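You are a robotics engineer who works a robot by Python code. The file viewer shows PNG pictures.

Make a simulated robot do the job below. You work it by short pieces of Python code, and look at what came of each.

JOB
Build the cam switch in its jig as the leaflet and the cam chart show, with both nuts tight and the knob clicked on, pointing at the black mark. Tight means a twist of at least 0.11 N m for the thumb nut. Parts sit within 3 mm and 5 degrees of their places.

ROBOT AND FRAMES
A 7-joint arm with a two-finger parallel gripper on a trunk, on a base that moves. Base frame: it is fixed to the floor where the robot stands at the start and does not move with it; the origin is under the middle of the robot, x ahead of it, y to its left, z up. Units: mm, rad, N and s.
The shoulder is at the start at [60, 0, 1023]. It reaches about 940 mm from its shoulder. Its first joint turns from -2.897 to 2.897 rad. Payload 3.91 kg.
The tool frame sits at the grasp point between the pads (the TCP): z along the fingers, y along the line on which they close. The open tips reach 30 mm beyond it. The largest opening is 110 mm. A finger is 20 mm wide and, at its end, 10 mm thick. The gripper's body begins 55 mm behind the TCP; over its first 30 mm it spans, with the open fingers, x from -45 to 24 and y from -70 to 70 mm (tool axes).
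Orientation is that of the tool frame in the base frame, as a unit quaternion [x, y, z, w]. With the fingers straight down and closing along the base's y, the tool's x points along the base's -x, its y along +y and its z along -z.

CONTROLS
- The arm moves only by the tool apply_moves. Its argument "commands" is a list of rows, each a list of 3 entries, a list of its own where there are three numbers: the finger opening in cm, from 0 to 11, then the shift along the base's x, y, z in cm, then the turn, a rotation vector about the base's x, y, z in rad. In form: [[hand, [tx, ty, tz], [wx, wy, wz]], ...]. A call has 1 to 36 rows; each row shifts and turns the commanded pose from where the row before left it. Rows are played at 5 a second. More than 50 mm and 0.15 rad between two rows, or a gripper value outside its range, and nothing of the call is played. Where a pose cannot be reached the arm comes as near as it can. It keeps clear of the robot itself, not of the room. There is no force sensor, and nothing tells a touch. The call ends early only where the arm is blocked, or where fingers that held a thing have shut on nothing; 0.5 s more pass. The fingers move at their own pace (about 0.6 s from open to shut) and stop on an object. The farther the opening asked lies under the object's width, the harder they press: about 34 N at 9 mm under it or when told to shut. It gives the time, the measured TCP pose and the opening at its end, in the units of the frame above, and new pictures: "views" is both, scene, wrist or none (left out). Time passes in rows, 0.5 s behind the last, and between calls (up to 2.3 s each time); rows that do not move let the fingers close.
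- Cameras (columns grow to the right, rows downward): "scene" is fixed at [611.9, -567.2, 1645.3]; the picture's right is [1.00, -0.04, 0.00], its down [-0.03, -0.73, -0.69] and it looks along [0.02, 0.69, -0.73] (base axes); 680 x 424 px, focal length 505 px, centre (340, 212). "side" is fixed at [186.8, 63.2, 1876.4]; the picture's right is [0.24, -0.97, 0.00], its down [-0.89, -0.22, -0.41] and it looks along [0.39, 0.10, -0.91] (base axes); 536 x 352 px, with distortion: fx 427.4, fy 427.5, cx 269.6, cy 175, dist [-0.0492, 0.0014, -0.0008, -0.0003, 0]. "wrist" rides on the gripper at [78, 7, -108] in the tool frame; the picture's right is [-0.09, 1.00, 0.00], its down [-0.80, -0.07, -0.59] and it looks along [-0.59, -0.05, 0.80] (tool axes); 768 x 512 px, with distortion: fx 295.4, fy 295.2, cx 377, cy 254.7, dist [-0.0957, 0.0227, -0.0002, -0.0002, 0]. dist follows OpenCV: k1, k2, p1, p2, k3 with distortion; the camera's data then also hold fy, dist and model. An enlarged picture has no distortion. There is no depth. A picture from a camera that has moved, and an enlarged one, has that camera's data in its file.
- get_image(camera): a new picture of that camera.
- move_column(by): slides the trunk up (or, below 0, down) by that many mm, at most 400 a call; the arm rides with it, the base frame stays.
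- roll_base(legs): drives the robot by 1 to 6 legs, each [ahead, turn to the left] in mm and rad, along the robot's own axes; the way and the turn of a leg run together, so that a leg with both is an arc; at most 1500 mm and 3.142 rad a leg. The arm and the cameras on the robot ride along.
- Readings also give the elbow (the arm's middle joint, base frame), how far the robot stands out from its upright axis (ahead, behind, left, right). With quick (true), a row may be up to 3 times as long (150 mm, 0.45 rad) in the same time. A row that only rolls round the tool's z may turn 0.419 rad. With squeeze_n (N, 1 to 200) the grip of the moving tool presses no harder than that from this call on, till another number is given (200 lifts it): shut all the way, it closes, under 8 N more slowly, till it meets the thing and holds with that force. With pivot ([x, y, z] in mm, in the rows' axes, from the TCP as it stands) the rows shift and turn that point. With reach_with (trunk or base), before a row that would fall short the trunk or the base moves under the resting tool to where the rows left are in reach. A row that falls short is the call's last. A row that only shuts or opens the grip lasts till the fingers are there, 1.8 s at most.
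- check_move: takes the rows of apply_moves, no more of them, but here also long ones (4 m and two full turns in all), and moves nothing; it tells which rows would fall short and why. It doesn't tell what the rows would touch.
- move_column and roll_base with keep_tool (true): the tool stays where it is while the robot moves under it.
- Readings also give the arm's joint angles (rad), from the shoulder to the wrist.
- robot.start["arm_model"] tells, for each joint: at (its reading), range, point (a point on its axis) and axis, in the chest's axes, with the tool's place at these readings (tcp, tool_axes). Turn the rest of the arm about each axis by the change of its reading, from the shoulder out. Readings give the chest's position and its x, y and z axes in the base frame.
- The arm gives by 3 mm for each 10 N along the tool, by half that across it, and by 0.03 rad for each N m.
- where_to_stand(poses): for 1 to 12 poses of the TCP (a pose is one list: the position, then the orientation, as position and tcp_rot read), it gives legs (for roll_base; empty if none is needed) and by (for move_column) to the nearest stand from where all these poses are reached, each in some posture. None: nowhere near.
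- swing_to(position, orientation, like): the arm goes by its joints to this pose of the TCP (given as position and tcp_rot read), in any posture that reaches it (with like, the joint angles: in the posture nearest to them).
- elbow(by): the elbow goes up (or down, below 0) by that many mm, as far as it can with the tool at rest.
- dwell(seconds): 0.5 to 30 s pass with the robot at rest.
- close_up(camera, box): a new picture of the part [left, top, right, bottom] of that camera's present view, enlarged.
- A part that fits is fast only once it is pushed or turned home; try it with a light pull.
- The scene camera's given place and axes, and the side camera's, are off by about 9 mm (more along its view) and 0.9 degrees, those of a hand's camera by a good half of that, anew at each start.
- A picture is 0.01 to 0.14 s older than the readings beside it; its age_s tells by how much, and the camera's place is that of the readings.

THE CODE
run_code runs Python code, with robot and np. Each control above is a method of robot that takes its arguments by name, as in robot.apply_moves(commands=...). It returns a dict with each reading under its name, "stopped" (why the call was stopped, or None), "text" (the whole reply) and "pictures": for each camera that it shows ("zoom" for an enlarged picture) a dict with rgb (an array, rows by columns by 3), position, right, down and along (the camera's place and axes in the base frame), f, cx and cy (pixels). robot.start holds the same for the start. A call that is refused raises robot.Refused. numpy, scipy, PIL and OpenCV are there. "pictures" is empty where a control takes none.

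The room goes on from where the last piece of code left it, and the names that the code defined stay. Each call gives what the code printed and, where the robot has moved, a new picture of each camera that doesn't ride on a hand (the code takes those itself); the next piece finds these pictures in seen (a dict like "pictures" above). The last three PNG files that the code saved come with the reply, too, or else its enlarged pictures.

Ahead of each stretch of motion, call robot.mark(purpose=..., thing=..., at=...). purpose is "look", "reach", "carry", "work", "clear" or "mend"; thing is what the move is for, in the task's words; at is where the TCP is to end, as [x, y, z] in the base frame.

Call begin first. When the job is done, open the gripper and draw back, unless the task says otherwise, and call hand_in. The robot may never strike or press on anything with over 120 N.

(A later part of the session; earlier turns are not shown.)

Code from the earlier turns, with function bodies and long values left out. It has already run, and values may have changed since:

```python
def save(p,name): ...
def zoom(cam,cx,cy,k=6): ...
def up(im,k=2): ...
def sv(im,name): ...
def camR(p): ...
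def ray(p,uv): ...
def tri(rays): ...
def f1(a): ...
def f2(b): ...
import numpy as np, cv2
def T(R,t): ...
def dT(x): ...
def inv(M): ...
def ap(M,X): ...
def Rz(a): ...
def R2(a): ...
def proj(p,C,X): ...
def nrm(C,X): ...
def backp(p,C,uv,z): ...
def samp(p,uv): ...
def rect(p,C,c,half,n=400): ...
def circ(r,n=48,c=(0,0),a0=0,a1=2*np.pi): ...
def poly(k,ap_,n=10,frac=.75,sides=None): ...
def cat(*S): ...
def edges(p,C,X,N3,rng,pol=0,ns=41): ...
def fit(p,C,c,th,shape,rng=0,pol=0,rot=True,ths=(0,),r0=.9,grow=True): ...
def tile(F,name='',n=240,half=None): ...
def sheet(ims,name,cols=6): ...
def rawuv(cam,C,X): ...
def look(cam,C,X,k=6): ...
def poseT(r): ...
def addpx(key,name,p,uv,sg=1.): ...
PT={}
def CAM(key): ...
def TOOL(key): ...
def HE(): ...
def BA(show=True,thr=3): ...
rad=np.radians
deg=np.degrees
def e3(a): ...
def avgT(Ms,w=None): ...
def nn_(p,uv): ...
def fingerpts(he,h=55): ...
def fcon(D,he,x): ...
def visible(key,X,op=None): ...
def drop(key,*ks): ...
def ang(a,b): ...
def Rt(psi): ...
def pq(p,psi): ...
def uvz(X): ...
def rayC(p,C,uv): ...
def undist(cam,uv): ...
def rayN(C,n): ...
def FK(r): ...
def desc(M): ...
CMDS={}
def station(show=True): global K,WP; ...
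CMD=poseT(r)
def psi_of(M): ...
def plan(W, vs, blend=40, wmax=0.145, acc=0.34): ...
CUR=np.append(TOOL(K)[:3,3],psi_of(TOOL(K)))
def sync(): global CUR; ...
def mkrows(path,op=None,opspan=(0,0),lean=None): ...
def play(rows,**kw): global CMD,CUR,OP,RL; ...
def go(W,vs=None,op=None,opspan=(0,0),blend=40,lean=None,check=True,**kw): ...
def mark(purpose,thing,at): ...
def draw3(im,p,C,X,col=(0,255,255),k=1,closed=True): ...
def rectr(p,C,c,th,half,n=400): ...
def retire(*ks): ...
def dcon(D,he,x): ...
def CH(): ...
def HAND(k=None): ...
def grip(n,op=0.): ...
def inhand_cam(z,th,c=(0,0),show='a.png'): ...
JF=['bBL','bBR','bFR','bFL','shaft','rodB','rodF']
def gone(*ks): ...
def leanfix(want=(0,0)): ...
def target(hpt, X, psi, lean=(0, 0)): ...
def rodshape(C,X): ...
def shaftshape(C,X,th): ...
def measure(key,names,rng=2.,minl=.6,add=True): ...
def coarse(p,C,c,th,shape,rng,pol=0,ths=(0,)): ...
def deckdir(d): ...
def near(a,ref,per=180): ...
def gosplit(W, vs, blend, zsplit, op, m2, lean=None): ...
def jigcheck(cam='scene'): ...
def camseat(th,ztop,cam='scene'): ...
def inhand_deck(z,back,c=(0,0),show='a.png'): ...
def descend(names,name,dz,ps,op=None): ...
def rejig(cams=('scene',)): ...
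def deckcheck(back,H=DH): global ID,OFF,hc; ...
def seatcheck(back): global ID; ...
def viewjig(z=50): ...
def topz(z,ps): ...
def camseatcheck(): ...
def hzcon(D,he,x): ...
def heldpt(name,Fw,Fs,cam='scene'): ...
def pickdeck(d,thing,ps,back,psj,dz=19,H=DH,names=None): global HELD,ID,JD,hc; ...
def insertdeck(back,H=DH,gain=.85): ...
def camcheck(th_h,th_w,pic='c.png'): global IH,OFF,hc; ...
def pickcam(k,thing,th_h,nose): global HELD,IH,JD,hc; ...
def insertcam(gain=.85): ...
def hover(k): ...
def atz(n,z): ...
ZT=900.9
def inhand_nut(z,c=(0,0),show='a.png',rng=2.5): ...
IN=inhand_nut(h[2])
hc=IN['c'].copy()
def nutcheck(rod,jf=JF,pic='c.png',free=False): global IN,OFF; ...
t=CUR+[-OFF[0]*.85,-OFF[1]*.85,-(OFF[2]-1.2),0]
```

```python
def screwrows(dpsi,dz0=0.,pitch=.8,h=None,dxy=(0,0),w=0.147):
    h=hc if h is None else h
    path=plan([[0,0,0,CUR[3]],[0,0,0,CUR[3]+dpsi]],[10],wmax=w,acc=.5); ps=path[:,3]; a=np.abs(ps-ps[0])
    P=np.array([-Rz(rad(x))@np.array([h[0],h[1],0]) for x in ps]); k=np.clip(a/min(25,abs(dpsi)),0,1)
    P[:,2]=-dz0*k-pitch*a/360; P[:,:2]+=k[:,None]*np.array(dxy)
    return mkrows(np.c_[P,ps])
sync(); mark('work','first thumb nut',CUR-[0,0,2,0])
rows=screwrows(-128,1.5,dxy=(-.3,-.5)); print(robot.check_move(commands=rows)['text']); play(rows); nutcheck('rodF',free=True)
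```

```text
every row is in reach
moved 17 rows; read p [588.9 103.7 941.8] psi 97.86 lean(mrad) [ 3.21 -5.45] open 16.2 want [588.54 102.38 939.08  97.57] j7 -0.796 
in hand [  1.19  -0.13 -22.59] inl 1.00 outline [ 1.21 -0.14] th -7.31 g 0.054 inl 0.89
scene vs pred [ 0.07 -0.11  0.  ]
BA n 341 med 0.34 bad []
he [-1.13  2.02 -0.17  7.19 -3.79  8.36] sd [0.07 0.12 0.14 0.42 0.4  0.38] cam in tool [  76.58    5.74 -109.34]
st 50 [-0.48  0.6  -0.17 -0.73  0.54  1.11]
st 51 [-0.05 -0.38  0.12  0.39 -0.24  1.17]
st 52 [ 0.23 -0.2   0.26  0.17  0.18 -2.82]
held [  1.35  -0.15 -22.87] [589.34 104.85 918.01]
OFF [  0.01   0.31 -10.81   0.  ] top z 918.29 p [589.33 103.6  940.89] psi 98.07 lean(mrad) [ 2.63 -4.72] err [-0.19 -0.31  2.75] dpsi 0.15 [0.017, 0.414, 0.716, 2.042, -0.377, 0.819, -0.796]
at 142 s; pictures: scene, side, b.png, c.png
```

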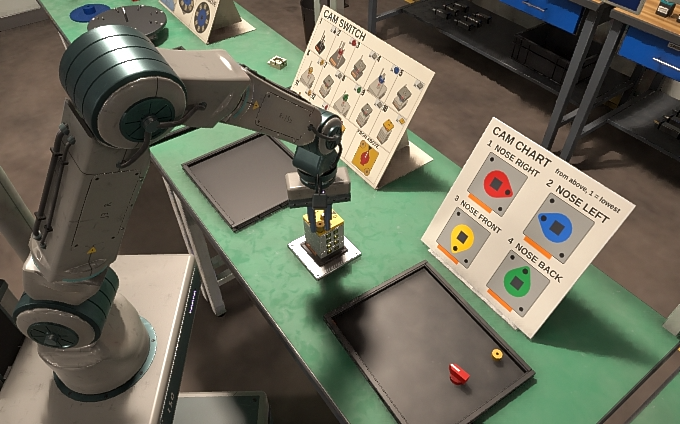

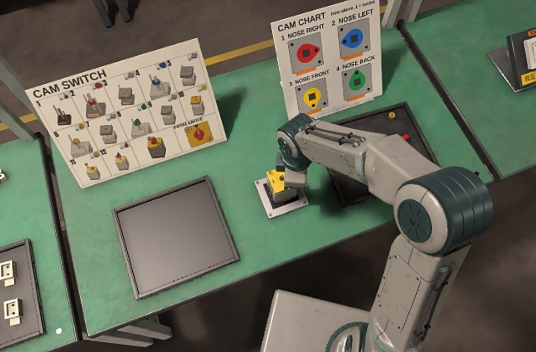

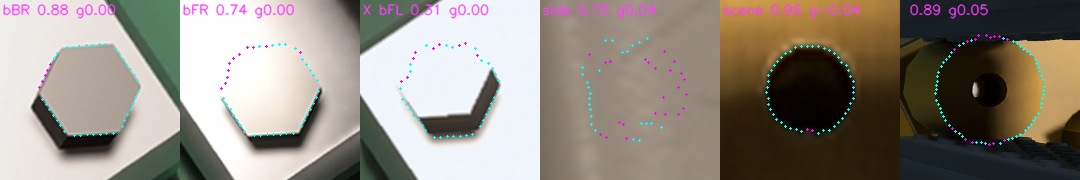

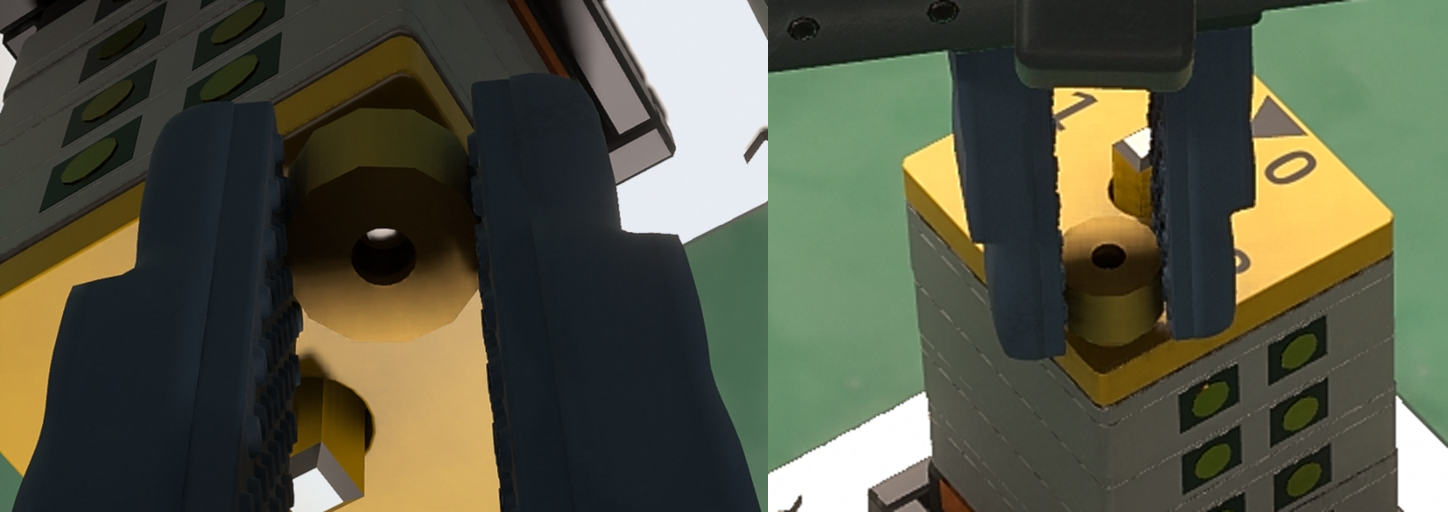

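```python
def roddepth(F,name=None):
    C=F['C']; d=C[:3,3]-F['c']; t=d[:2]/d[2]; a=np.arctan2(t[1],t[0]); best=[]
    P,N=cat(circ(1.5,14,(0,0),a+np.pi-1.,a+np.pi+1.),circ(2.5,14,t*1.5,a+np.pi-.8,a+np.pi+.8)); z0=np.zeros((len(P),1)); D=np.arange(-.5,5.5,.025)
    for dep in D:
        X=F['c']+np.hstack([P+t*dep,z0]); N3=np.hstack([N,z0]); I=np.sqrt(np.maximum(samp(F['p'],proj(F['p'],C,np.stack([X-.12*N3,X+.12*N3],1))),0)+4)
        ins=np.linalg.norm(P+t*dep,axis=1)<2.55
        best.append((np.linalg.norm(I[:,0]-I[:,1],axis=-1)*ins).sum())
    best=np.array(best); print('rod tip under nut top: %.2f'%D[best.argmax()]); return D[best.argmax()]
roddepth(IN); HIST=[IN]
sync(); rows=screwrows(-225,-.3,dxy=(0,-.2)); t=robot.check_move(commands=rows)['text']; print(t)
assert 'every row' in t
play(rows); nutcheck('rodF',free=True); roddepth(IN); HIST.append(IN)
def holes(): sheet([np.clip(255*(rectr(F['p'],F['C'],F['c'],0,4,300)/160.)**.6,0,255) for F in HIST[-6:]],'a.png')
holes()
```

```text
rod tip under nut top: 5.43
every row is in reach
moved 28 rows; read p [589.6 105.9 941.3] psi -127.13 lean(mrad) [-2.67  5.38] open 16.2 want [ 590.16  105.5   940.69 -126.93] j7 2.731 
in hand [  1.21  -0.15 -22.59] inl 0.98 outline [ 1.2  -0.16] th -7.26 g 0.046 inl 0.83
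BA n 344 med 0.34 bad []
he [-1.14  2.04 -0.17  7.21 -3.68  8.39] sd [0.07 0.12 0.14 0.42 0.4  0.38] cam in tool [  76.57    5.72 -109.34]
st 51 [-0.04 -0.38  0.15  0.53 -0.29  1.3 ]
st 52 [ 0.22 -0.2   0.26  0.21  0.18 -2.81]
st 53 [-0.28  0.37 -0.01 -2.3  -0.08 -1.72]
OFF [ -0.39  -0.3  -11.68   0.  ] top z 917.43 p [589.81 104.89 940.02] psi -126.99 lean(mrad) [-0.86  3.47] err [-0.54 -0.92  2.08] dpsi 0.09 [-0.674, 0.335, -0.115, 2.039, 0.063, 0.77, 2.731]
rod tip under nut top: 3.63
at 148 s; pictures: scene, side, b.png, c.png, a.png
```

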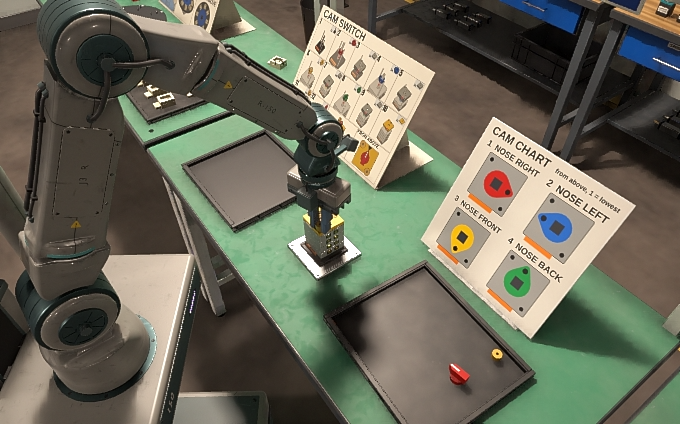

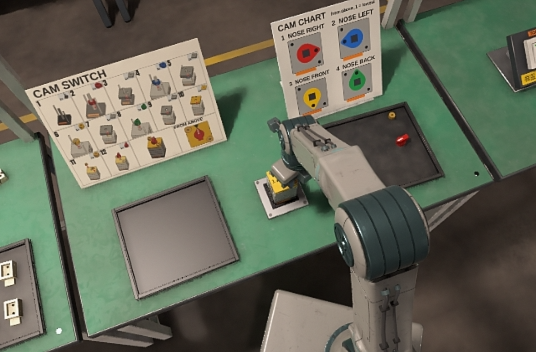

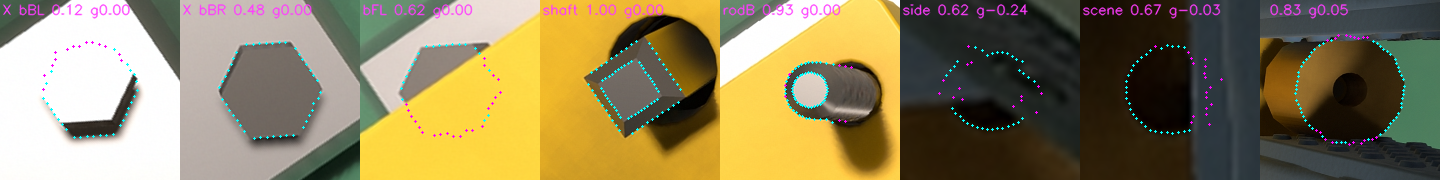

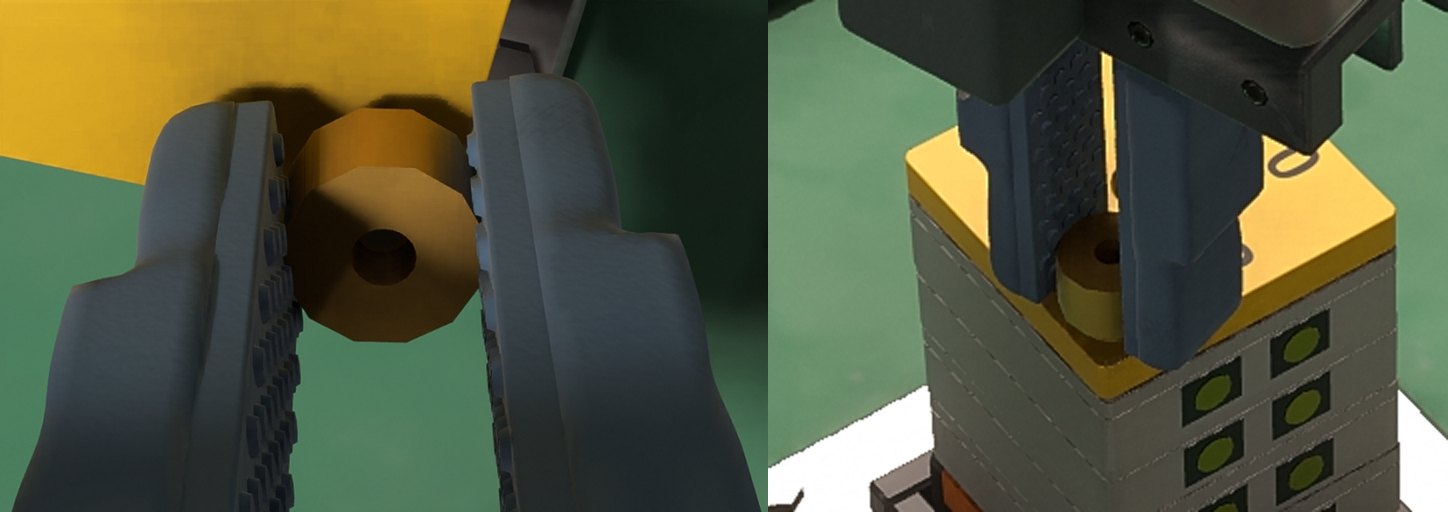

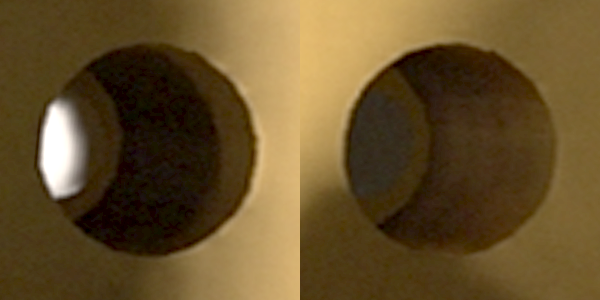

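```python
def meanerr(ks): return np.mean([TOOL(k)[:3,3]-CMDS[k][:3,3] for k in ks],0),np.mean([TOOL(k)[:2,2]-CMDS[k][:2,2] for k in ks],0)
jk=[k for k in CMDS if np.linalg.norm(TOOL(k)[:2,3]-[595,135])<45]
print(meanerr(jk)[0],meanerr(jk)[1]*1e3,meanerr([51,52,53])[0],meanerr([51,52,53])[1]*1e3,desc(CMD))
for k in jk: print(k,round(psi_of(TOOL(k))),TOOL(k)[:3,3]-CMDS[k][:3,3],(TOOL(k)[:2,2]-CMDS[k][:2,2])*1e3)
```

```text
[-0.4  -0.5   0.63] [-0.15 -0.6 ] [-0.57 -0.92  1.92] [ 3.25 -1.4 ] p [590.35 105.81 937.94] psi -127.08 lean(mrad) [-2.99  1.63]
5 -64 [-0.24  0.77 -0.51] [ 3.38 -4.13]
6 -65 [-0.51 -0.62  0.78] [ 0.29 -4.64]
7 -64 [-0.36  0.15  0.  ] [-0.19 -5.06]
8 -64 [ 0.14 -0.17  0.53] [ 2.04 -3.12]
11 -55 [0.06 0.69 0.89] [-0.59 -1.34]
12 -55 [0.22 0.17 0.58] [-1.07 -0.64]
13 -55 [-0.07 -0.13  1.15] [ 3.59 -0.82]
16 116 [-1.92  0.03  0.59] [2.28 6.04]
17 116 [-1.21 -0.    1.09] [1.9  3.56]
20 124 [-1.   -0.49 -0.29] [-4.08  3.7 ]
21 124 [-0.7  -0.66 -0.13] [-3.2   2.28]
22 124 [-0.69 -0.51  1.05] [-3.7   0.44]
25 -155 [-0.87 -0.87  0.86] [-3.49 -2.22]
26 -155 [-0.91 -0.27  0.63] [ 1.78 -4.38]
29 124 [-1.13 -0.76 -0.41] [-0.64 -3.34]
30 125 [-0.88 -0.89 -0.01] [-0.97 -3.14]
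31 124 [-0.57 -0.38  0.45] [ 1.03 -4.24]
34 25 [ 0.05 -0.6   0.57] [-1.68  2.54]
35 26 [ 0.34 -0.2  -0.05] [-2.66  5.34]
38 124 [ 0.26 -0.51  1.05] [-4.28 -1.6 ]
39 124 [ 0.31 -0.59  1.03] [-4.84 -1.18]
40 124 [ 0.11 -1.02  0.5 ] [-1.58 -0.89]
43 35 [ 0.52 -0.41  0.52] [-6.39  0.39]
44 34 [ 0.34 -1.25  0.45] [-5.22  1.58]
45 34 [-0.1  -0.97  0.77] [-7.88  1.94]
48 -134 [-0.34 -0.7   0.21] [ 4.81 -0.92]
49 -134 [-0.93 -1.02  1.3 ] [ 8.59 -0.34]
50 -134 [-0.49 -1.51  0.17] [ 8.27 -0.32]
51 -134 [-0.98 -1.53  0.92] [ 8.22 -0.37]
52 98 [-0.19 -0.31  2.75] [-0.6  -5.68]
53 -127 [-0.54 -0.92  2.08] [2.14 1.84]
at 148 s; pictures: none, as the robot has not moved
```

```python
ME=np.array([-.4,-.55,.55])
def rollrows(dpsi,op,w=0.40,start=True):
    n=1
    while True:
        i=np.arange(n); prof=np.minimum(1,np.minimum((i+1+(0 if start else 1))*.36,(n-i)*.36))
        if prof.sum()*w>=abs(rad(dpsi)): break
        n+=1
    return [[float(op),[0,0,0],[0,0,float(x)]] for x in prof/prof.sum()*rad(dpsi)]
def rewind(rod,ztop,dpsi,op=2.35):
    tgt=np.append(PT[rod][:2],ztop+22.0)-ME; l=CMD[:2,2]
    rows=[[op,[0,0,0],[0,0,0]],[op,((tgt-CMD[:3,3])/10).tolist(),[float(-l[1]),float(l[0]),0.1]]]+rollrows(dpsi-deg(.1),op,w=.37,start=False)
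    t=robot.check_move(commands=rows)['text']; assert 'every row' in t,t
    play(rows)
sync(); mark('work','first thumb nut',np.append(PT['rodF'][:2],939))
rewind('rodF',917.4,360); hc=np.array([0,0,-22.]); nutcheck('rodF',free=True); roddepth(IN); HIST.append(IN)
```

```text
moved 20 rows; read p [589.1 102.7 939.2] psi -127.02 lean(mrad) [ 2.68 -0.9 ] open 23.8 want [589.2  104.01 940.93 233.01] j7 -2.759 
in hand [  0.21  -1.31 -22.  ] inl 1.00 outline [ 0.19 -1.31] th -7.44 g 0.024 inl 0.99
scene vs pred [0.25 0.75 0.  ]
BA n 348 med 0.34 bad []
he [-1.14  2.03 -0.18  7.22 -3.69  8.42] sd [0.07 0.12 0.14 0.42 0.4  0.38] cam in tool [  76.58    5.73 -109.34]
st 52 [ 0.21 -0.19  0.25  0.21  0.16 -2.81]
st 53 [-0.32  0.34  0.01 -2.31 -0.07 -1.73]
st 54 [ 0.58  0.76  0.05 -0.29  0.16  0.4 ]
held [ -0.14  -1.27 -21.44] [589.29 104.43 918.1 ]
OFF [ -0.26  -0.21 -11.57   0.  ] top z 917.54 p [590.11 103.56 939.55] psi -127.07 lean(mrad) [ 5.23 -0.08] err [ 0.37 -1.38  0.7 ] dpsi 0.01 [0.38, 0.712, 1.276, 2.044, -0.824, 1.028, -2.759]
rod tip under nut top: 4.23
at 153 s; pictures: scene, side, b.png, c.png
```

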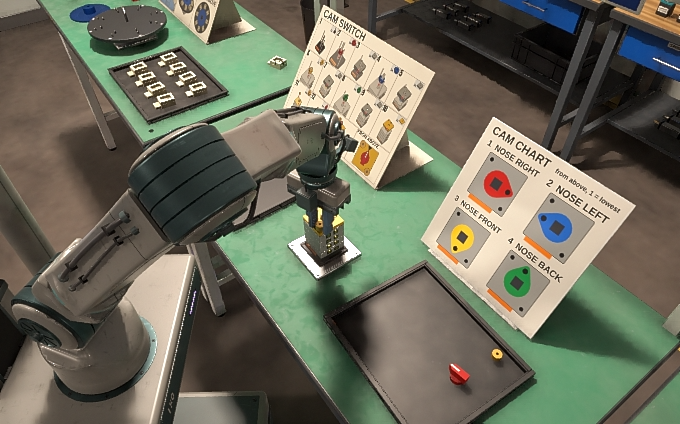

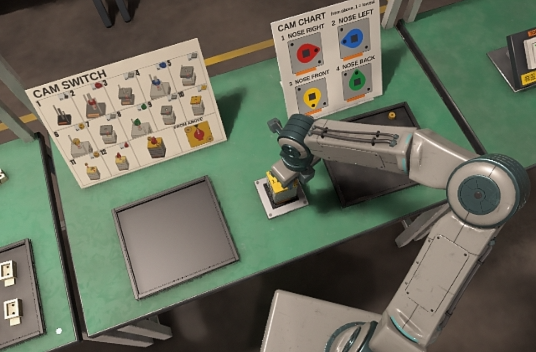

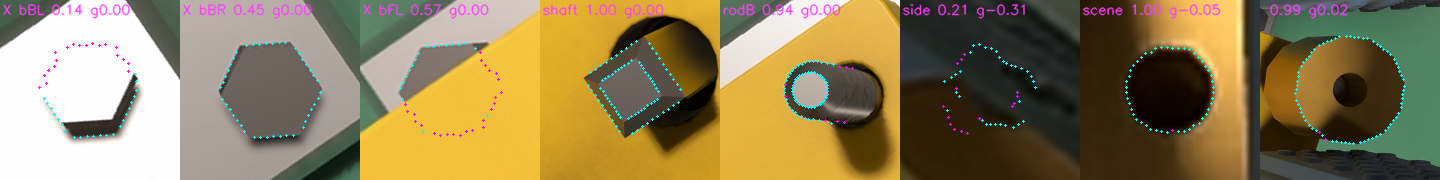

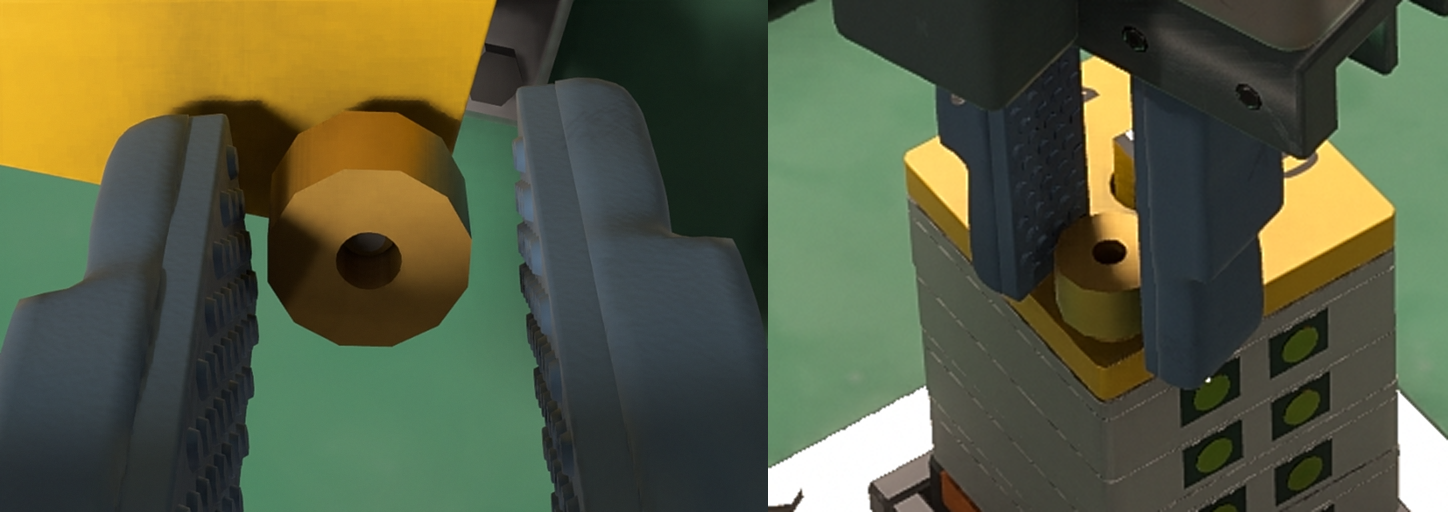

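```python
def nutz(rod,z0=917.):
    out={}
    for cam in ('scene',):
        X=np.append(PT[rod][:2],z0); C=CAM(cam); p=look(cam,C,X,6)
        F=fit(p,C,X,0,circ(2.76),rng=2,rot=False,pol=1,r0=.5,grow=False)
        Pc=np.append(PT['shaft'][:2],ZT); O=fit(p,C,Pc,rad(34.4),poly(4,29.93,30,.85),r0=.8,grow=False)
        d=F['c']-C[:3,3]; u=d[:2]/np.linalg.norm(d[:2]); k=-d[2]/np.linalg.norm(d[:2]); e=(F['c']-X)[:2]
        print(cam,'nut top on axis z %.2f'%(z0+k*e@u),'side %.2f'%(e[0]*u[1]-e[1]*u[0]),'inl %.2f'%F['inl'],'| plate',(O['c']-Pc)[:2],'%.2f'%deg(O['th']))
nutz('rodF',917.7)
play([[0.,[0,0,0],[0,0,0]]]+rollrows(-360,0,w=.33),squeeze_n=20)
hc=np.array([0,0,-21.7]); nutcheck('rodF',free=True); HIST.append(IN); holes(); nutz('rodF',917)
```

```text
scene nut top on axis z 918.14 side -0.00 inl 1.00 | plate [0.06 0.01] 34.38
moved 22 rows; read p [588.8 103.8 939.4] psi -127.02 lean(mrad) [ 2.68 -0.9 ] open 16.1 want [ 589.2   104.01  940.93 -126.99] j7 2.742 
in hand [ -0.07  -0.11 -21.7 ] inl 0.98 outline [-0.08 -0.1 ] th -7.17 g 0.034 inl 0.90
BA n 350 med 0.34 bad []
he [-1.14  2.03 -0.18  7.22 -3.69  8.42] sd [0.07 0.12 0.14 0.42 0.4  0.38] cam in tool [  76.58    5.73 -109.34]
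st 53 [-0.33  0.35  0.   -2.3  -0.06 -1.72]
st 54 [ 0.57  0.77  0.05 -0.3   0.16  0.41]
st 55 [ 0.16 -0.21  0.05  0.07  0.06 -0.11]
OFF [ -0.21  -0.23 -12.3    0.  ] top z 916.81 p [589.07 104.02 938.51] psi -127.05 lean(mrad) [ 3.38 -0.17] err [-0.66 -0.91 -0.34] dpsi 0.03 [-0.674, 0.332, -0.113, 2.046, 0.051, 0.763, 2.742]
scene nut top on axis z 917.68 side 0.36 inl 0.67 | plate [0.27 0.37] 34.34
at 159 s; pictures: scene, side, b.png, c.png, a.png
```

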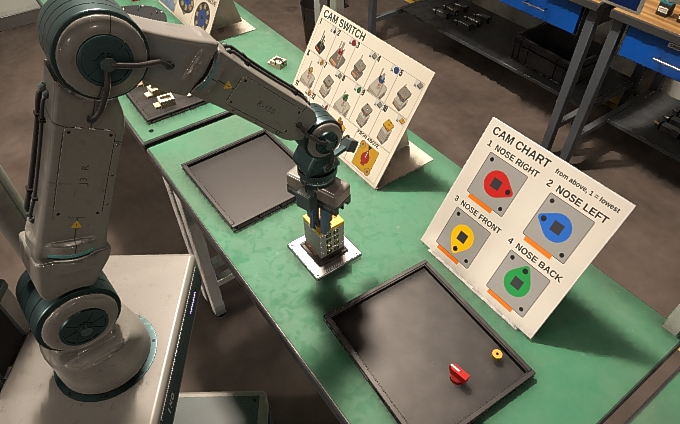

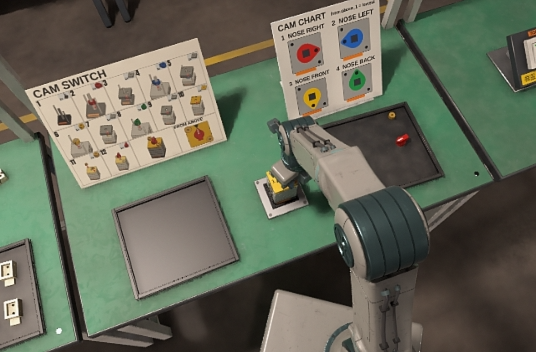

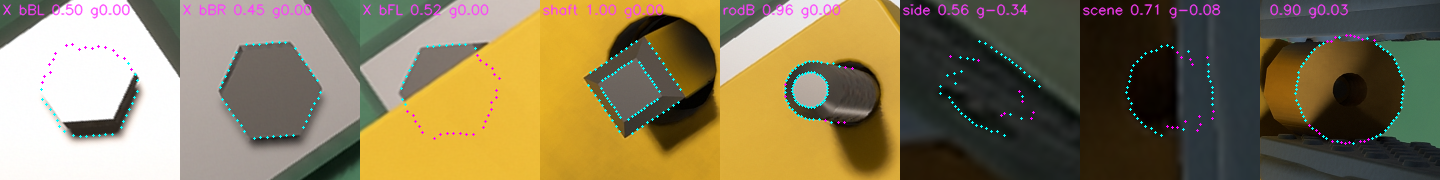

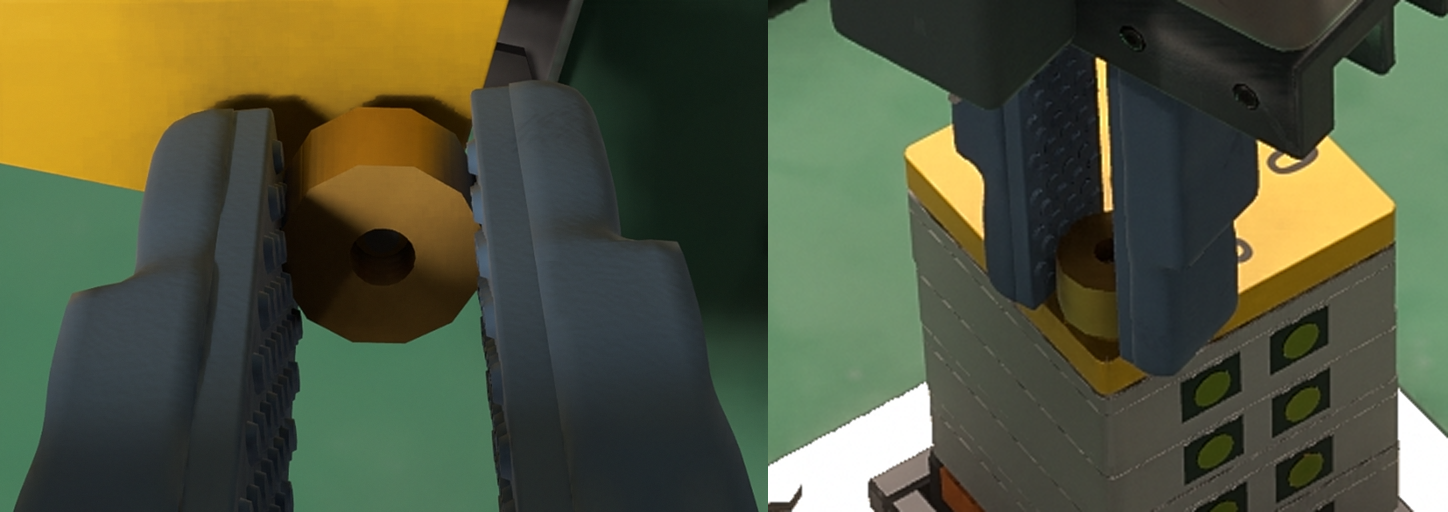

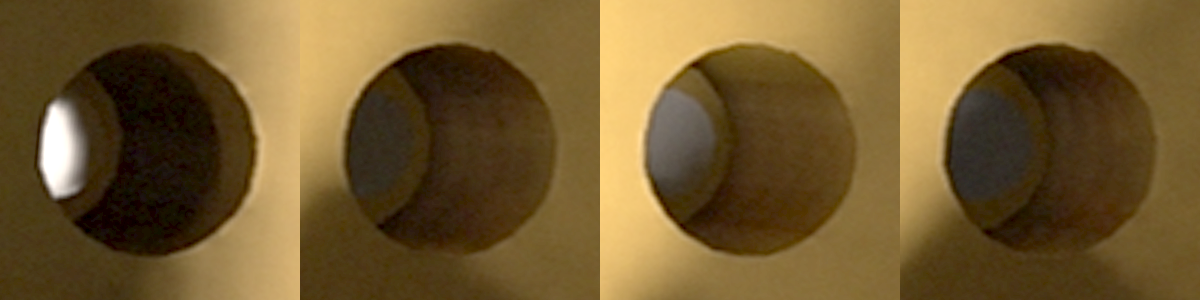

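```python
ME=np.array([-.3,-.45,.55])
rewind('rodF',917.2,360); hc=np.array([0,0,-22.]); nutcheck('rodF',free=True); nutz('rodF',917.2)
assert abs(deg(IN['th'])+7.3)<3 and abs(IN['c'][:2]).max()<2.2
play([[0.,[0,0,0],[0,0,0]]]+rollrows(-360,0,w=.33),squeeze_n=20)
nutcheck('rodF',free=True); HIST.append(IN); holes(); nutz('rodF',916.5)
```

```text
moved 20 rows; read p [589.5 102.4 941. ] psi -127.02 lean(mrad) [ 3.57 -2.69] open 24.1 want [589.08 103.9  940.73 233.01] j7 -2.766 
in hand [ -0.53  -1.59 -22.  ] inl 1.00 outline [-0.54 -1.59] th -7.15 g -0.034 inl 0.97
BA n 353 med 0.34 bad []
he [-1.13  2.02 -0.18  7.26 -3.74  8.43] sd [0.07 0.12 0.14 0.41 0.4  0.38] cam in tool [  76.58    5.74 -109.34]
st 54 [ 0.55  0.76  0.02 -0.27  0.21  0.24]
st 55 [ 0.14 -0.21  0.01  0.09  0.1  -0.27]
st 56 [0.61 0.16 0.71 0.8  0.5  1.96]
OFF [  0.23   0.15 -11.26   0.  ] top z 917.87 p [590.38 103.16 939.87] psi -127.13 lean(mrad) [ 4.62 -1.34] err [ 0.77 -1.67  1.22] dpsi -0.05 [0.377, 0.707, 1.267, 2.042, -0.819, 1.026, -2.766]
scene nut top on axis z 917.34 side -0.02 inl 0.83 | plate [0.06 0.22] 34.42
moved 22 rows; read p [588.4 105.1 938.4] psi -126.87 lean(mrad) [1.79 0.89] open 15.9 want [ 589.08  103.9   940.73 -126.99] j7 2.735 
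in hand [ -0.08  -0.06 -22.  ] inl 1.00 outline [-0.09 -0.06] th -7.60 g -0.024 inl 0.86
BA n 356 med 0.34 bad []
he [-1.13  2.02 -0.18  7.23 -3.73  8.46] sd [0.07 0.12 0.14 0.41 0.39 0.38] cam in tool [  76.59    5.74 -109.35]
st 55 [ 0.14 -0.23  0.    0.1   0.12 -0.31]
st 56 [0.61 0.14 0.7  0.83 0.56 1.93]
st 57 [-0.07  0.61  0.32 -1.   -0.96  0.73]
OFF [  0.08   0.05 -12.38   0.  ] top z 916.76 p [589.33 104.38 938.76] psi -126.96 lean(mrad) [ 1.86 -2.16] err [-0.28 -0.45  0.11] dpsi 0.12 [-0.686, 0.333, -0.126, 2.042, 0.056, 0.768, 2.735]
scene nut top on axis z 916.83 side 0.18 inl 0.60 | plate [0.56 0.13] 35.18
at 169 s; pictures: scene, side, b.png, c.png, a.png
```

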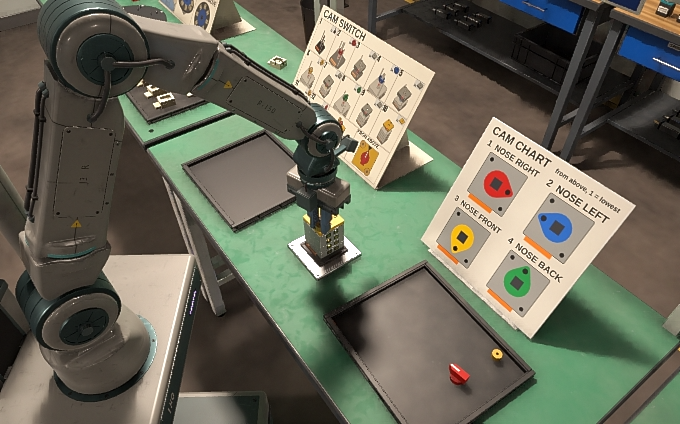

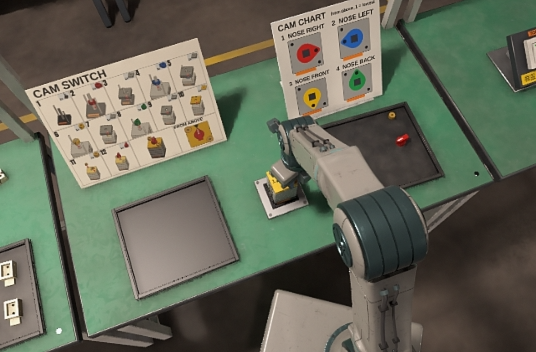

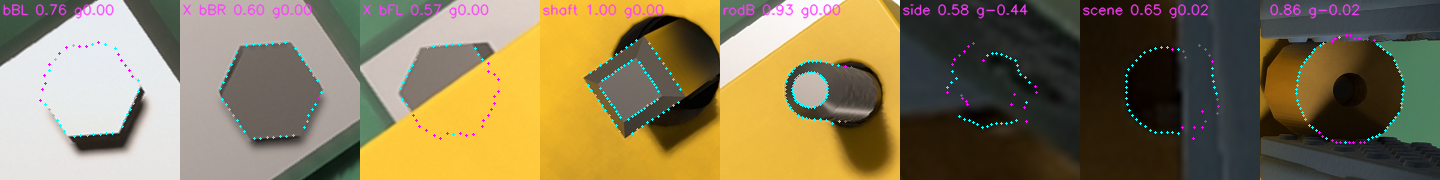

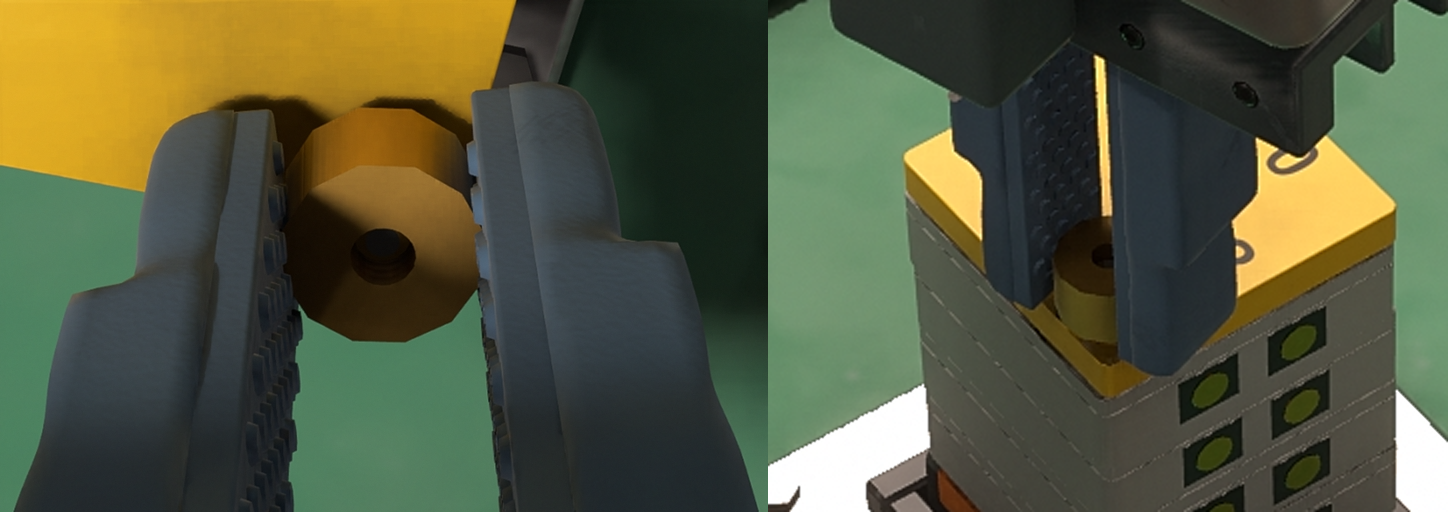

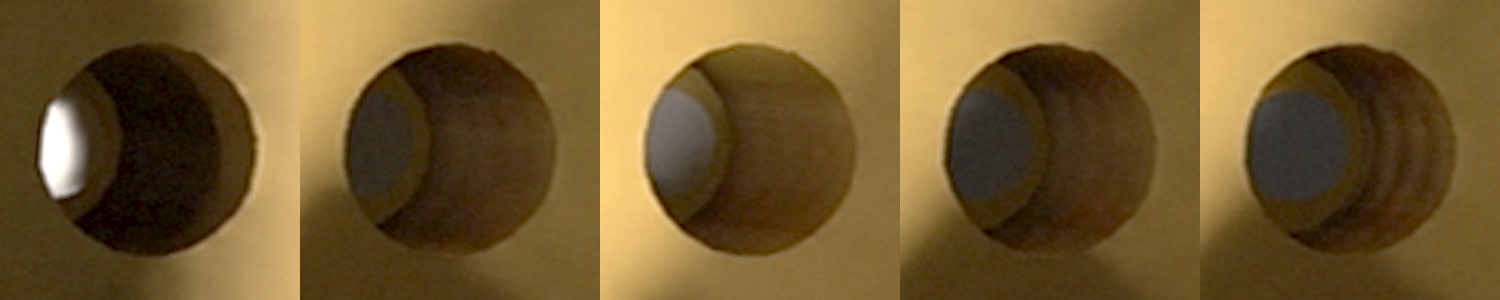

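```python
rewind('rodF',916.4,360); hc=np.array([0,0,-22.]); nutcheck('rodF',free=True); nutz('rodF',916.5)
assert abs(deg(IN['th'])+7.3)<3 and abs(IN['c'][:2]).max()<2.2
play([[0.,[0,0,0],[0,0,0]]]+rollrows(-150,0,w=.3),squeeze_n=20)
nutcheck('rodF',free=True); HIST.append(IN); nutz('rodF',916.2)
def creep(rod,step=30,limit=-128):
    while abs(near(deg(IN['th'])+7.3,0,30))<1.5 and CUR[3]-step>limit-1:
        play(rollrows(-step,0,w=.16)); nutcheck(rod,free=True); HIST.append(IN); nutz(rod,916.1)
creep('rodF',35); holes()
```

```text
moved 20 rows; read p [587.9 103.8 938.8] psi -127.13 lean(mrad) [ 6.26 -3.59] open 24.1 want [589.06 103.9  939.93 233.01] j7 -2.765 
in hand [ -1.01  -0.16 -22.  ] inl 1.00 outline [-1.02 -0.16] th -7.27 g -0.069 inl 0.99
BA n 360 med 0.33 bad []
he [-1.13  2.01 -0.19  7.18 -3.75  8.49] sd [0.07 0.12 0.14 0.41 0.39 0.38] cam in tool [  76.6     5.75 -109.35]
st 56 [0.56 0.13 0.72 0.91 0.8  1.91]
st 57 [-0.1   0.59  0.31 -1.   -0.84  0.78]
st 58 [ 0.78  0.65 -0.72 -0.85 -1.88  0.43]
OFF [  0.32   0.35 -11.64   0.  ] top z 917.49 p [588.96 103.94 939.49] psi -127.18 lean(mrad) [ 6.64 -5.6 ] err [-0.64 -0.89  1.64] dpsi -0.09 [0.368, 0.696, 1.255, 2.047, -0.812, 1.014, -2.765]
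scene nut top on axis z 916.32 side -0.24 inl 0.77 | plate [ 0.28 -0.35] 34.84
moved 12 rows; read p [588.1 104.  938.3] psi 82.87 lean(mrad) [0. 0.] open 16.2 want [589.06 103.9  939.93  83.01] j7 -0.579 
in hand [ -0.24  -0.06 -22.  ] inl 1.00 outline [-0.25 -0.07] th -7.28 g -0.030 inl 0.79
BA n 363 med 0.34 bad []
he [-1.13  2.02 -0.2   7.21 -3.71  8.44] sd [0.07 0.12 0.14 0.41 0.39 0.37] cam in tool [  76.6     5.74 -109.36]
st 57 [-0.11  0.6   0.3  -1.01 -0.82  0.81]
st 58 [ 0.77  0.65 -0.72 -0.81 -1.88  0.52]
st 59 [-0.04 -0.01  0.1  -0.18  0.43 -4.37]
OFF [ -0.15  -0.18 -12.64   0.  ] top z 916.50 p [589.1  104.42 938.5 ] psi 83.08 lean(mrad) [-0.2   0.44] err [-0.5  -0.41  0.65] dpsi 0.16 [-0.049, 0.396, 0.632, 2.042, -0.323, 0.801, -0.579]
scene nut top on axis z 916.15 side -0.07 inl 0.77 | plate [ 0.43 -0.24] 34.79
moved 6 rows; read p [589.1 103.4 938.1] psi 47.65 lean(mrad) [0. 0.] open 16.2 want [589.06 103.9  939.93  48.01] j7 -0.04 
in hand [ -0.24  -0.07 -22.  ] inl 1.00 outline [-0.23 -0.08] th -7.32 g -0.030 inl 0.76
BA n 364 med 0.34 bad []
he [-1.13  2.02 -0.2   7.22 -3.7   8.44] sd [0.07 0.12 0.14 0.4  0.39 0.37] cam in tool [  76.6     5.74 -109.36]
st 58 [ 0.77  0.66 -0.72 -0.81 -1.88  0.52]
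st 59 [-0.05 -0.01  0.1  -0.16  0.42 -4.37]
st 60 [ 0.2   0.11  0.05 -0.22  0.34  0.11]
OFF [ -0.06  -0.22 -12.81   0.  ] top z 916.33 p [589.3  104.36 938.33] psi 47.70 lean(mrad) [ 0.96 -0.16] err [-0.29 -0.46  0.48] dpsi -0.22 [-0.166, 0.368, 0.489, 2.042, -0.243, 0.785, -0.04]
scene nut top on axis z 916.06 side -0.21 inl 0.48 | plate [ 0.36 -0.29] 34.85
moved 6 rows; read p [589.2 103.4 938. ] psi 13.10 lean(mrad) [1.76 2.22] open 16.2 want [589.06 103.9  939.93  13.01] j7 0.496 
in hand [ -0.24  -0.07 -22.  ] inl 0.98 outline [-0.24 -0.07] th -7.31 g -0.034 inl 0.89
BA n 367 med 0.34 bad [((61, 'bFR'), 4.1)]
he [-1.13  2.02 -0.2   7.24 -3.71  8.37] sd [0.07 0.12 0.14 0.4  0.38 0.37] cam in tool [  76.6     5.74 -109.35]
st 59 [-0.04 -0.02  0.1  -0.23  0.4  -4.34]
st 60 [ 0.2   0.12  0.05 -0.22  0.35  0.11]
st 61 [ 0.15  0.46 -0.29  1.13  0.47 -3.91]
OFF [ -0.34  -0.06 -12.92   0.  ] top z 916.22 p [589.16 104.42 938.22] psi 13.39 lean(mrad) [ 0.19 -0.81] err [-0.44 -0.4   0.37] dpsi 0.47 [-0.278, 0.353, 0.353, 2.042, -0.171, 0.775, 0.496]
scene nut top on axis z 915.60 side -1.73 inl 0.21 | plate [ 0.43 -0.24] 34.86
moved 6 rows; read p [589.3 103.6 938. ] psi -22.01 lean(mrad) [0.38 1.96] open 16.2 want [589.06 103.9  939.93 -21.99] j7 1.066 
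in hand [ -0.26  -0.05 -22.  ] inl 0.96 outline [-0.27 -0.06] th -7.31 g -0.018 inl 0.83
side vs pred [0.29 0.04 0.  ]
BA n 374 med 0.34 bad [((61, 'bFR'), 3.3)]
he [-1.12  2.   -0.18  7.22 -3.72  8.37] sd [0.07 0.12 0.14 0.39 0.37 0.37] cam in tool [  76.6     5.75 -109.33]
st 60 [ 0.21  0.11  0.05 -0.21  0.35  0.11]
st 61 [ 0.08  0.44 -0.36  1.33  0.78 -4.23]
st 62 [ 0.31  0.34  0.14 -0.23  0.03  0.26]
held [ -0.16  -0.04 -22.16] [589.26 104.34 915.91]
OFF [ -0.12   0.03 -13.08   0.  ] top z 916.08 p [589.42 104.28 938.08] psi -22.15 lean(mrad) [0.01 1.7 ] err [-0.18 -0.54  0.23] dpsi -0.06 [-0.356, 0.342, 0.258, 2.042, -0.119, 0.771, 1.066]
scene nut top on axis z 916.48 side 1.77 inl 0.38 | plate [ 0.51 -0.01] 34.68
moved 6 rows; read p [589.5 103.6 938. ] psi -56.97 lean(mrad) [0.95 1.76] open 16.2 want [589.06 103.9  939.93 -56.99] j7 1.616 
in hand [ -0.25  -0.08 -22.  ] inl 1.00 outline [-0.23 -0.08] th -7.23 g -0.003 inl 0.83
BA n 379 med 0.34 bad [((61, 'bFR'), 3.4), ((62, 'rodB'), 3.1)]
he [-1.12  2.   -0.18  7.25 -3.72  8.34] sd [0.07 0.12 0.14 0.39 0.37 0.37] cam in tool [  76.6     5.75 -109.33]
st 61 [ 0.09  0.43 -0.33  1.25  0.69 -4.18]
st 62 [ 0.29  0.34  0.14 -0.23  0.25  0.34]
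st 63 [ 0.26  0.13 -0.08  0.02 -0.61 -2.09]
OFF [ -0.05   0.02 -12.96   0.  ] top z 916.19 p [589.45 104.16 938.19] psi -56.79 lean(mrad) [-0.61  0.7 ] err [-0.15 -0.67  0.34] dpsi 0.29 [-0.468, 0.335, 0.127, 2.042, -0.058, 0.768, 1.616]
scene nut top on axis z 916.02 side 0.17 inl 0.67 | plate [ 0.56 -0.07] 34.68
moved 6 rows; read p [589.2 103.9 938.1] psi -91.78 lean(mrad) [ 1.39 -1.44] open 16.2 want [589.06 103.9  939.93 -91.99] j7 2.175 
in hand [ -0.27  -0.06 -22.  ] inl 1.00 outline [-0.25 -0.06] th -7.11 g -0.003 inl 0.85
BA n 383 med 0.35 bad [((61, 'bFR'), 3.4), ((62, 'rodB'), 3.1)]
he [-1.12  2.   -0.17  7.29 -3.72  8.32] sd [0.07 0.12 0.14 0.39 0.37 0.37] cam in tool [  76.6     5.75 -109.33]
st 62 [ 0.29  0.35  0.13 -0.18  0.15  0.37]
st 63 [ 0.27  0.13 -0.08  0.05 -0.76 -2.06]
st 64 [-0.08 -0.02  0.13  0.42  1.74 -1.04]
OFF [ -0.03   0.08 -12.97   0.  ] top z 916.17 p [589.28 104.13 938.17] psi -91.76 lean(mrad) [0.79 0.3 ] err [-0.31 -0.69  0.32] dpsi 0.32 [-0.579, 0.332, -0.002, 2.042, -0.002, 0.766, 2.175]
scene nut top on axis z 916.47 side 0.14 inl 0.79 | plate [0.54 0.25] 34.60
moved 6 rows; read p [589.2 103.7 938.1] psi -126.87 lean(mrad) [ 2.68 -0.89] open 16.2 want [ 589.06  103.9   939.93 -126.99] j7 2.731 
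in hand [ -0.31  -0.07 -22.  ] inl 1.00 outline [-0.31 -0.07] th -6.98 g 0.003 inl 0.88
BA n 385 med 0.35 bad [((61, 'bFR'), 3.3), ((62, 'rodB'), 3.0), ((65, 'shaft'), 3.9)]
he [-1.13  2.   -0.17  7.3  -3.71  8.3 ] sd [0.07 0.12 0.14 0.39 0.37 0.37] cam in tool [  76.59    5.75 -109.33]
st 63 [ 0.26  0.14 -0.08  0.07 -0.75 -2.03]
st 64 [-0.08 -0.02  0.12  0.44  1.73 -0.99]
st 65 [-0.1  -0.23  0.04  0.22  0.41 -1.72]
OFF [ -0.38   0.12 -12.97   0.  ] top z 916.17 p [588.73 104.16 938.16] psi -126.84 lean(mrad) [1.52 0.14] err [-0.86 -0.66  0.31] dpsi 0.24 [-0.689, 0.333, -0.131, 2.044, 0.061, 0.766, 2.731]
scene nut top on axis z 916.41 side -0.09 inl 0.69 | plate [0.6  0.02] 34.20
at 187 s; pictures: scene, side, b.png, c.png, a.png
```

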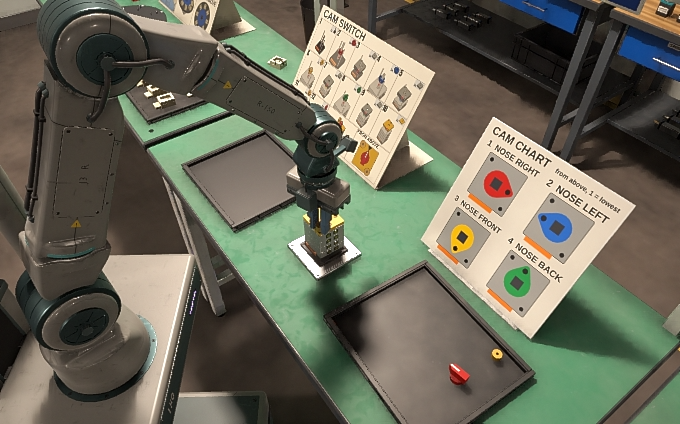

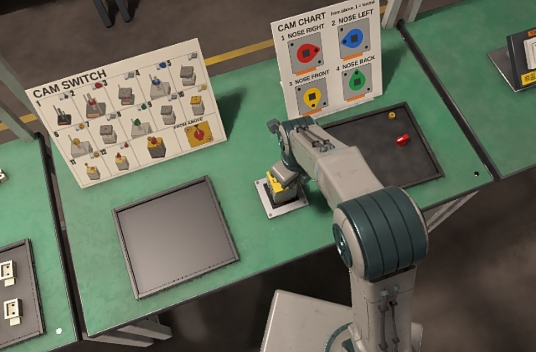

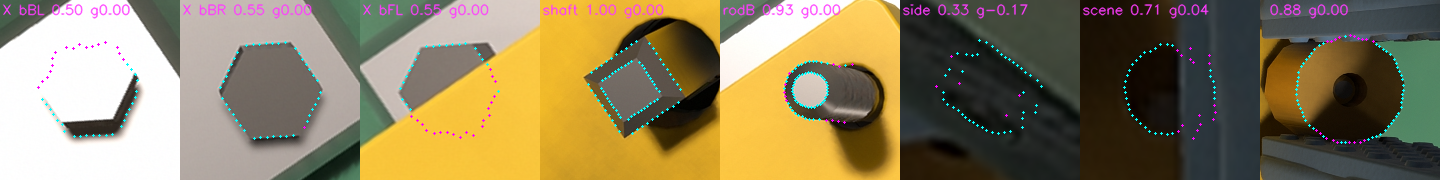

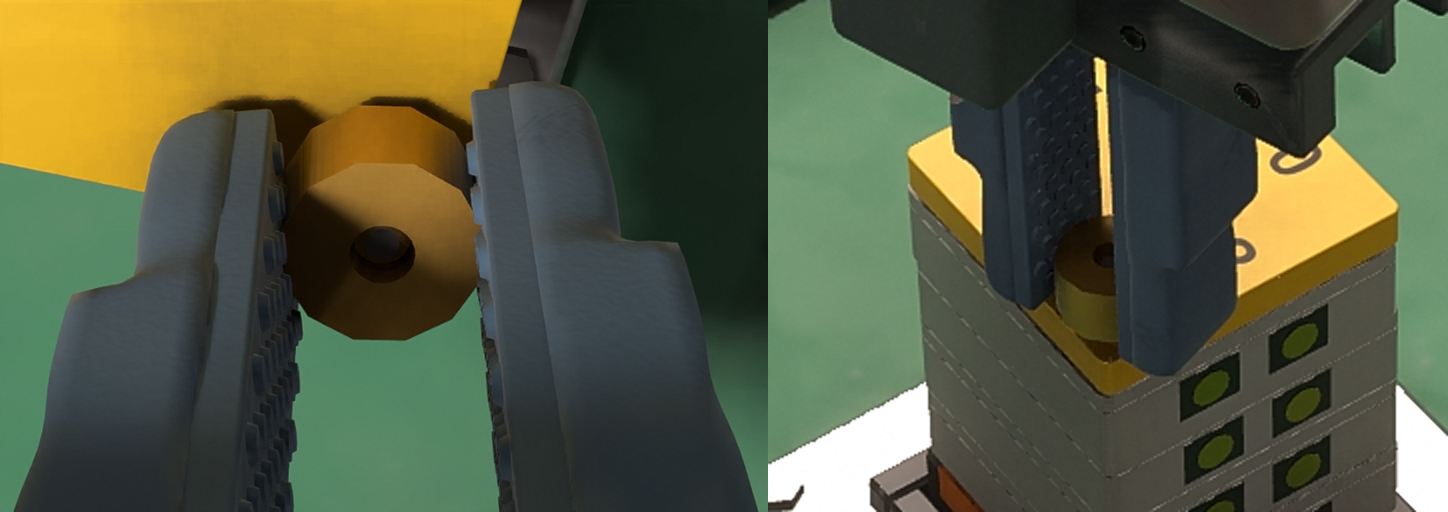

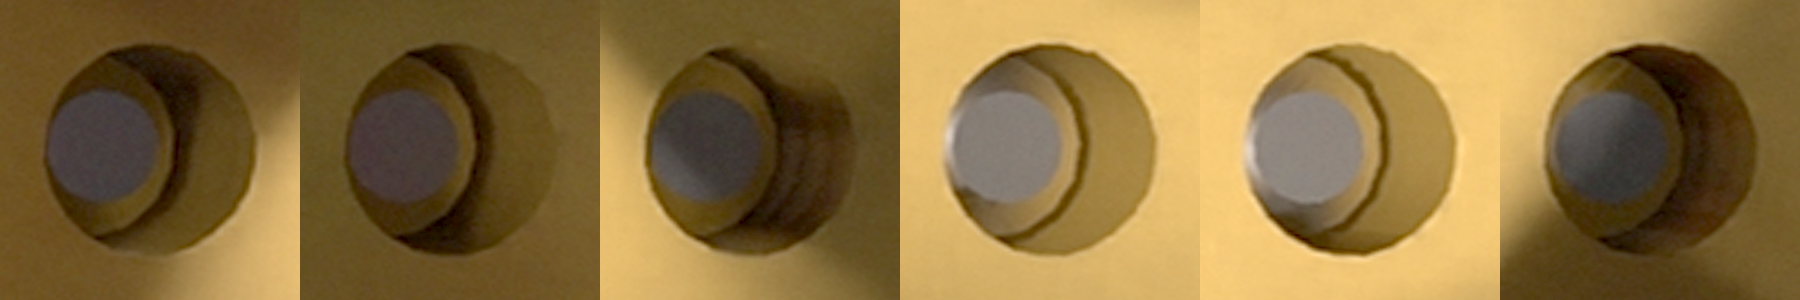

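```python
drop(61,'bFR')
for k in range(55,66): drop(k,'rodB','shaft')
rewind('rodF',915.8,180); hc=np.array([0,0,-22.]); nutcheck('rodF',jf=JF[:4],free=True); nutz('rodF',916)
assert abs(deg(IN['th'])+7.3)<3 and abs(IN['c'][:2]).max()<2.2
play([[0.,[0,0,0],[0,0,0]]]+rollrows(-80,0,w=.18),squeeze_n=15)
nutcheck('rodF',jf=JF[:4],free=True); HIST.append(IN); nutz('rodF',915.8); holes()
```

```text
moved 12 rows; read p [589.5 103.4 938.5] psi 52.98 lean(mrad) [-5.37 -2.68] open 24.0 want [589.04 103.85 939.33  53.01] j7 -0.12 
in hand [ -1.3   0.4 -22. ] inl 1.00 outline [-1.27  0.4 ] th -6.82 g -0.075 inl 0.99
BA n 366 med 0.34 bad []
he [-1.15  2.03 -0.18  7.41 -3.57  8.41] sd [0.07 0.12 0.14 0.41 0.39 0.37] cam in tool [  76.58    5.72 -109.35]
st 62 [0.21 0.46 0.02 0.79 0.87 0.55]
st 63 [ 0.05  0.05 -0.11 -0.44  0.7  -2.34]
st 64 [ 0.12 -0.05  0.04  0.33  0.24 -1.12]
OFF [ -1.04  -1.25 -12.53   0.  ] top z 916.60 p [589.43 103.93 938.59] psi 53.02 lean(mrad) [-4.09 -1.19] err [-0.15 -0.85  1.34] dpsi 0.10 [-0.138, 0.375, 0.522, 2.039, -0.257, 0.794, -0.12]
scene nut top on axis z 915.53 side -0.59 inl 0.75 | plate [-0.01 -0.51] 34.93
moved 11 rows; read p [588.8 104.2 938.8] psi -27.07 lean(mrad) [-5.37  3.35] open 16.4 want [589.04 103.85 939.33 -26.99] j7 1.126 
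in hand [ -2.61  -0.06 -22.  ] inl 0.98 outline [-2.61 -0.06] th 8.91 g -0.063 inl 0.90
side vs pred [ 0.09 -0.4   0.  ]
BA n 371 med 0.34 bad []
he [-1.14  2.03 -0.18  7.37 -3.61  8.42] sd [0.07 0.12 0.14 0.4  0.39 0.37] cam in tool [  76.58    5.73 -109.35]
st 63 [ 0.06  0.04 -0.12 -0.46  0.8  -2.38]
st 64 [ 0.13 -0.06  0.03  0.35  0.26 -1.16]
st 67 [-0.56  0.1   0.14  0.5  -1.08  1.03]
held [ -1.93  -0.11 -23.18] [588.13 104.47 915.52]
OFF [ -1.73   0.46 -12.43   0.  ] top z 916.70 p [590.   103.62 938.69] psi -27.14 lean(mrad) [-4.13  2.69] err [ 0.42 -1.16  1.44] dpsi -0.06 [-0.393, 0.34, 0.213, 2.04, -0.093, 0.773, 1.126]
scene nut top on axis z 916.34 side 0.75 inl 0.35 | plate [-0.13 -0.2 ] 33.84
at 194 s; pictures: scene, side, b.png, c.png, a.png
```

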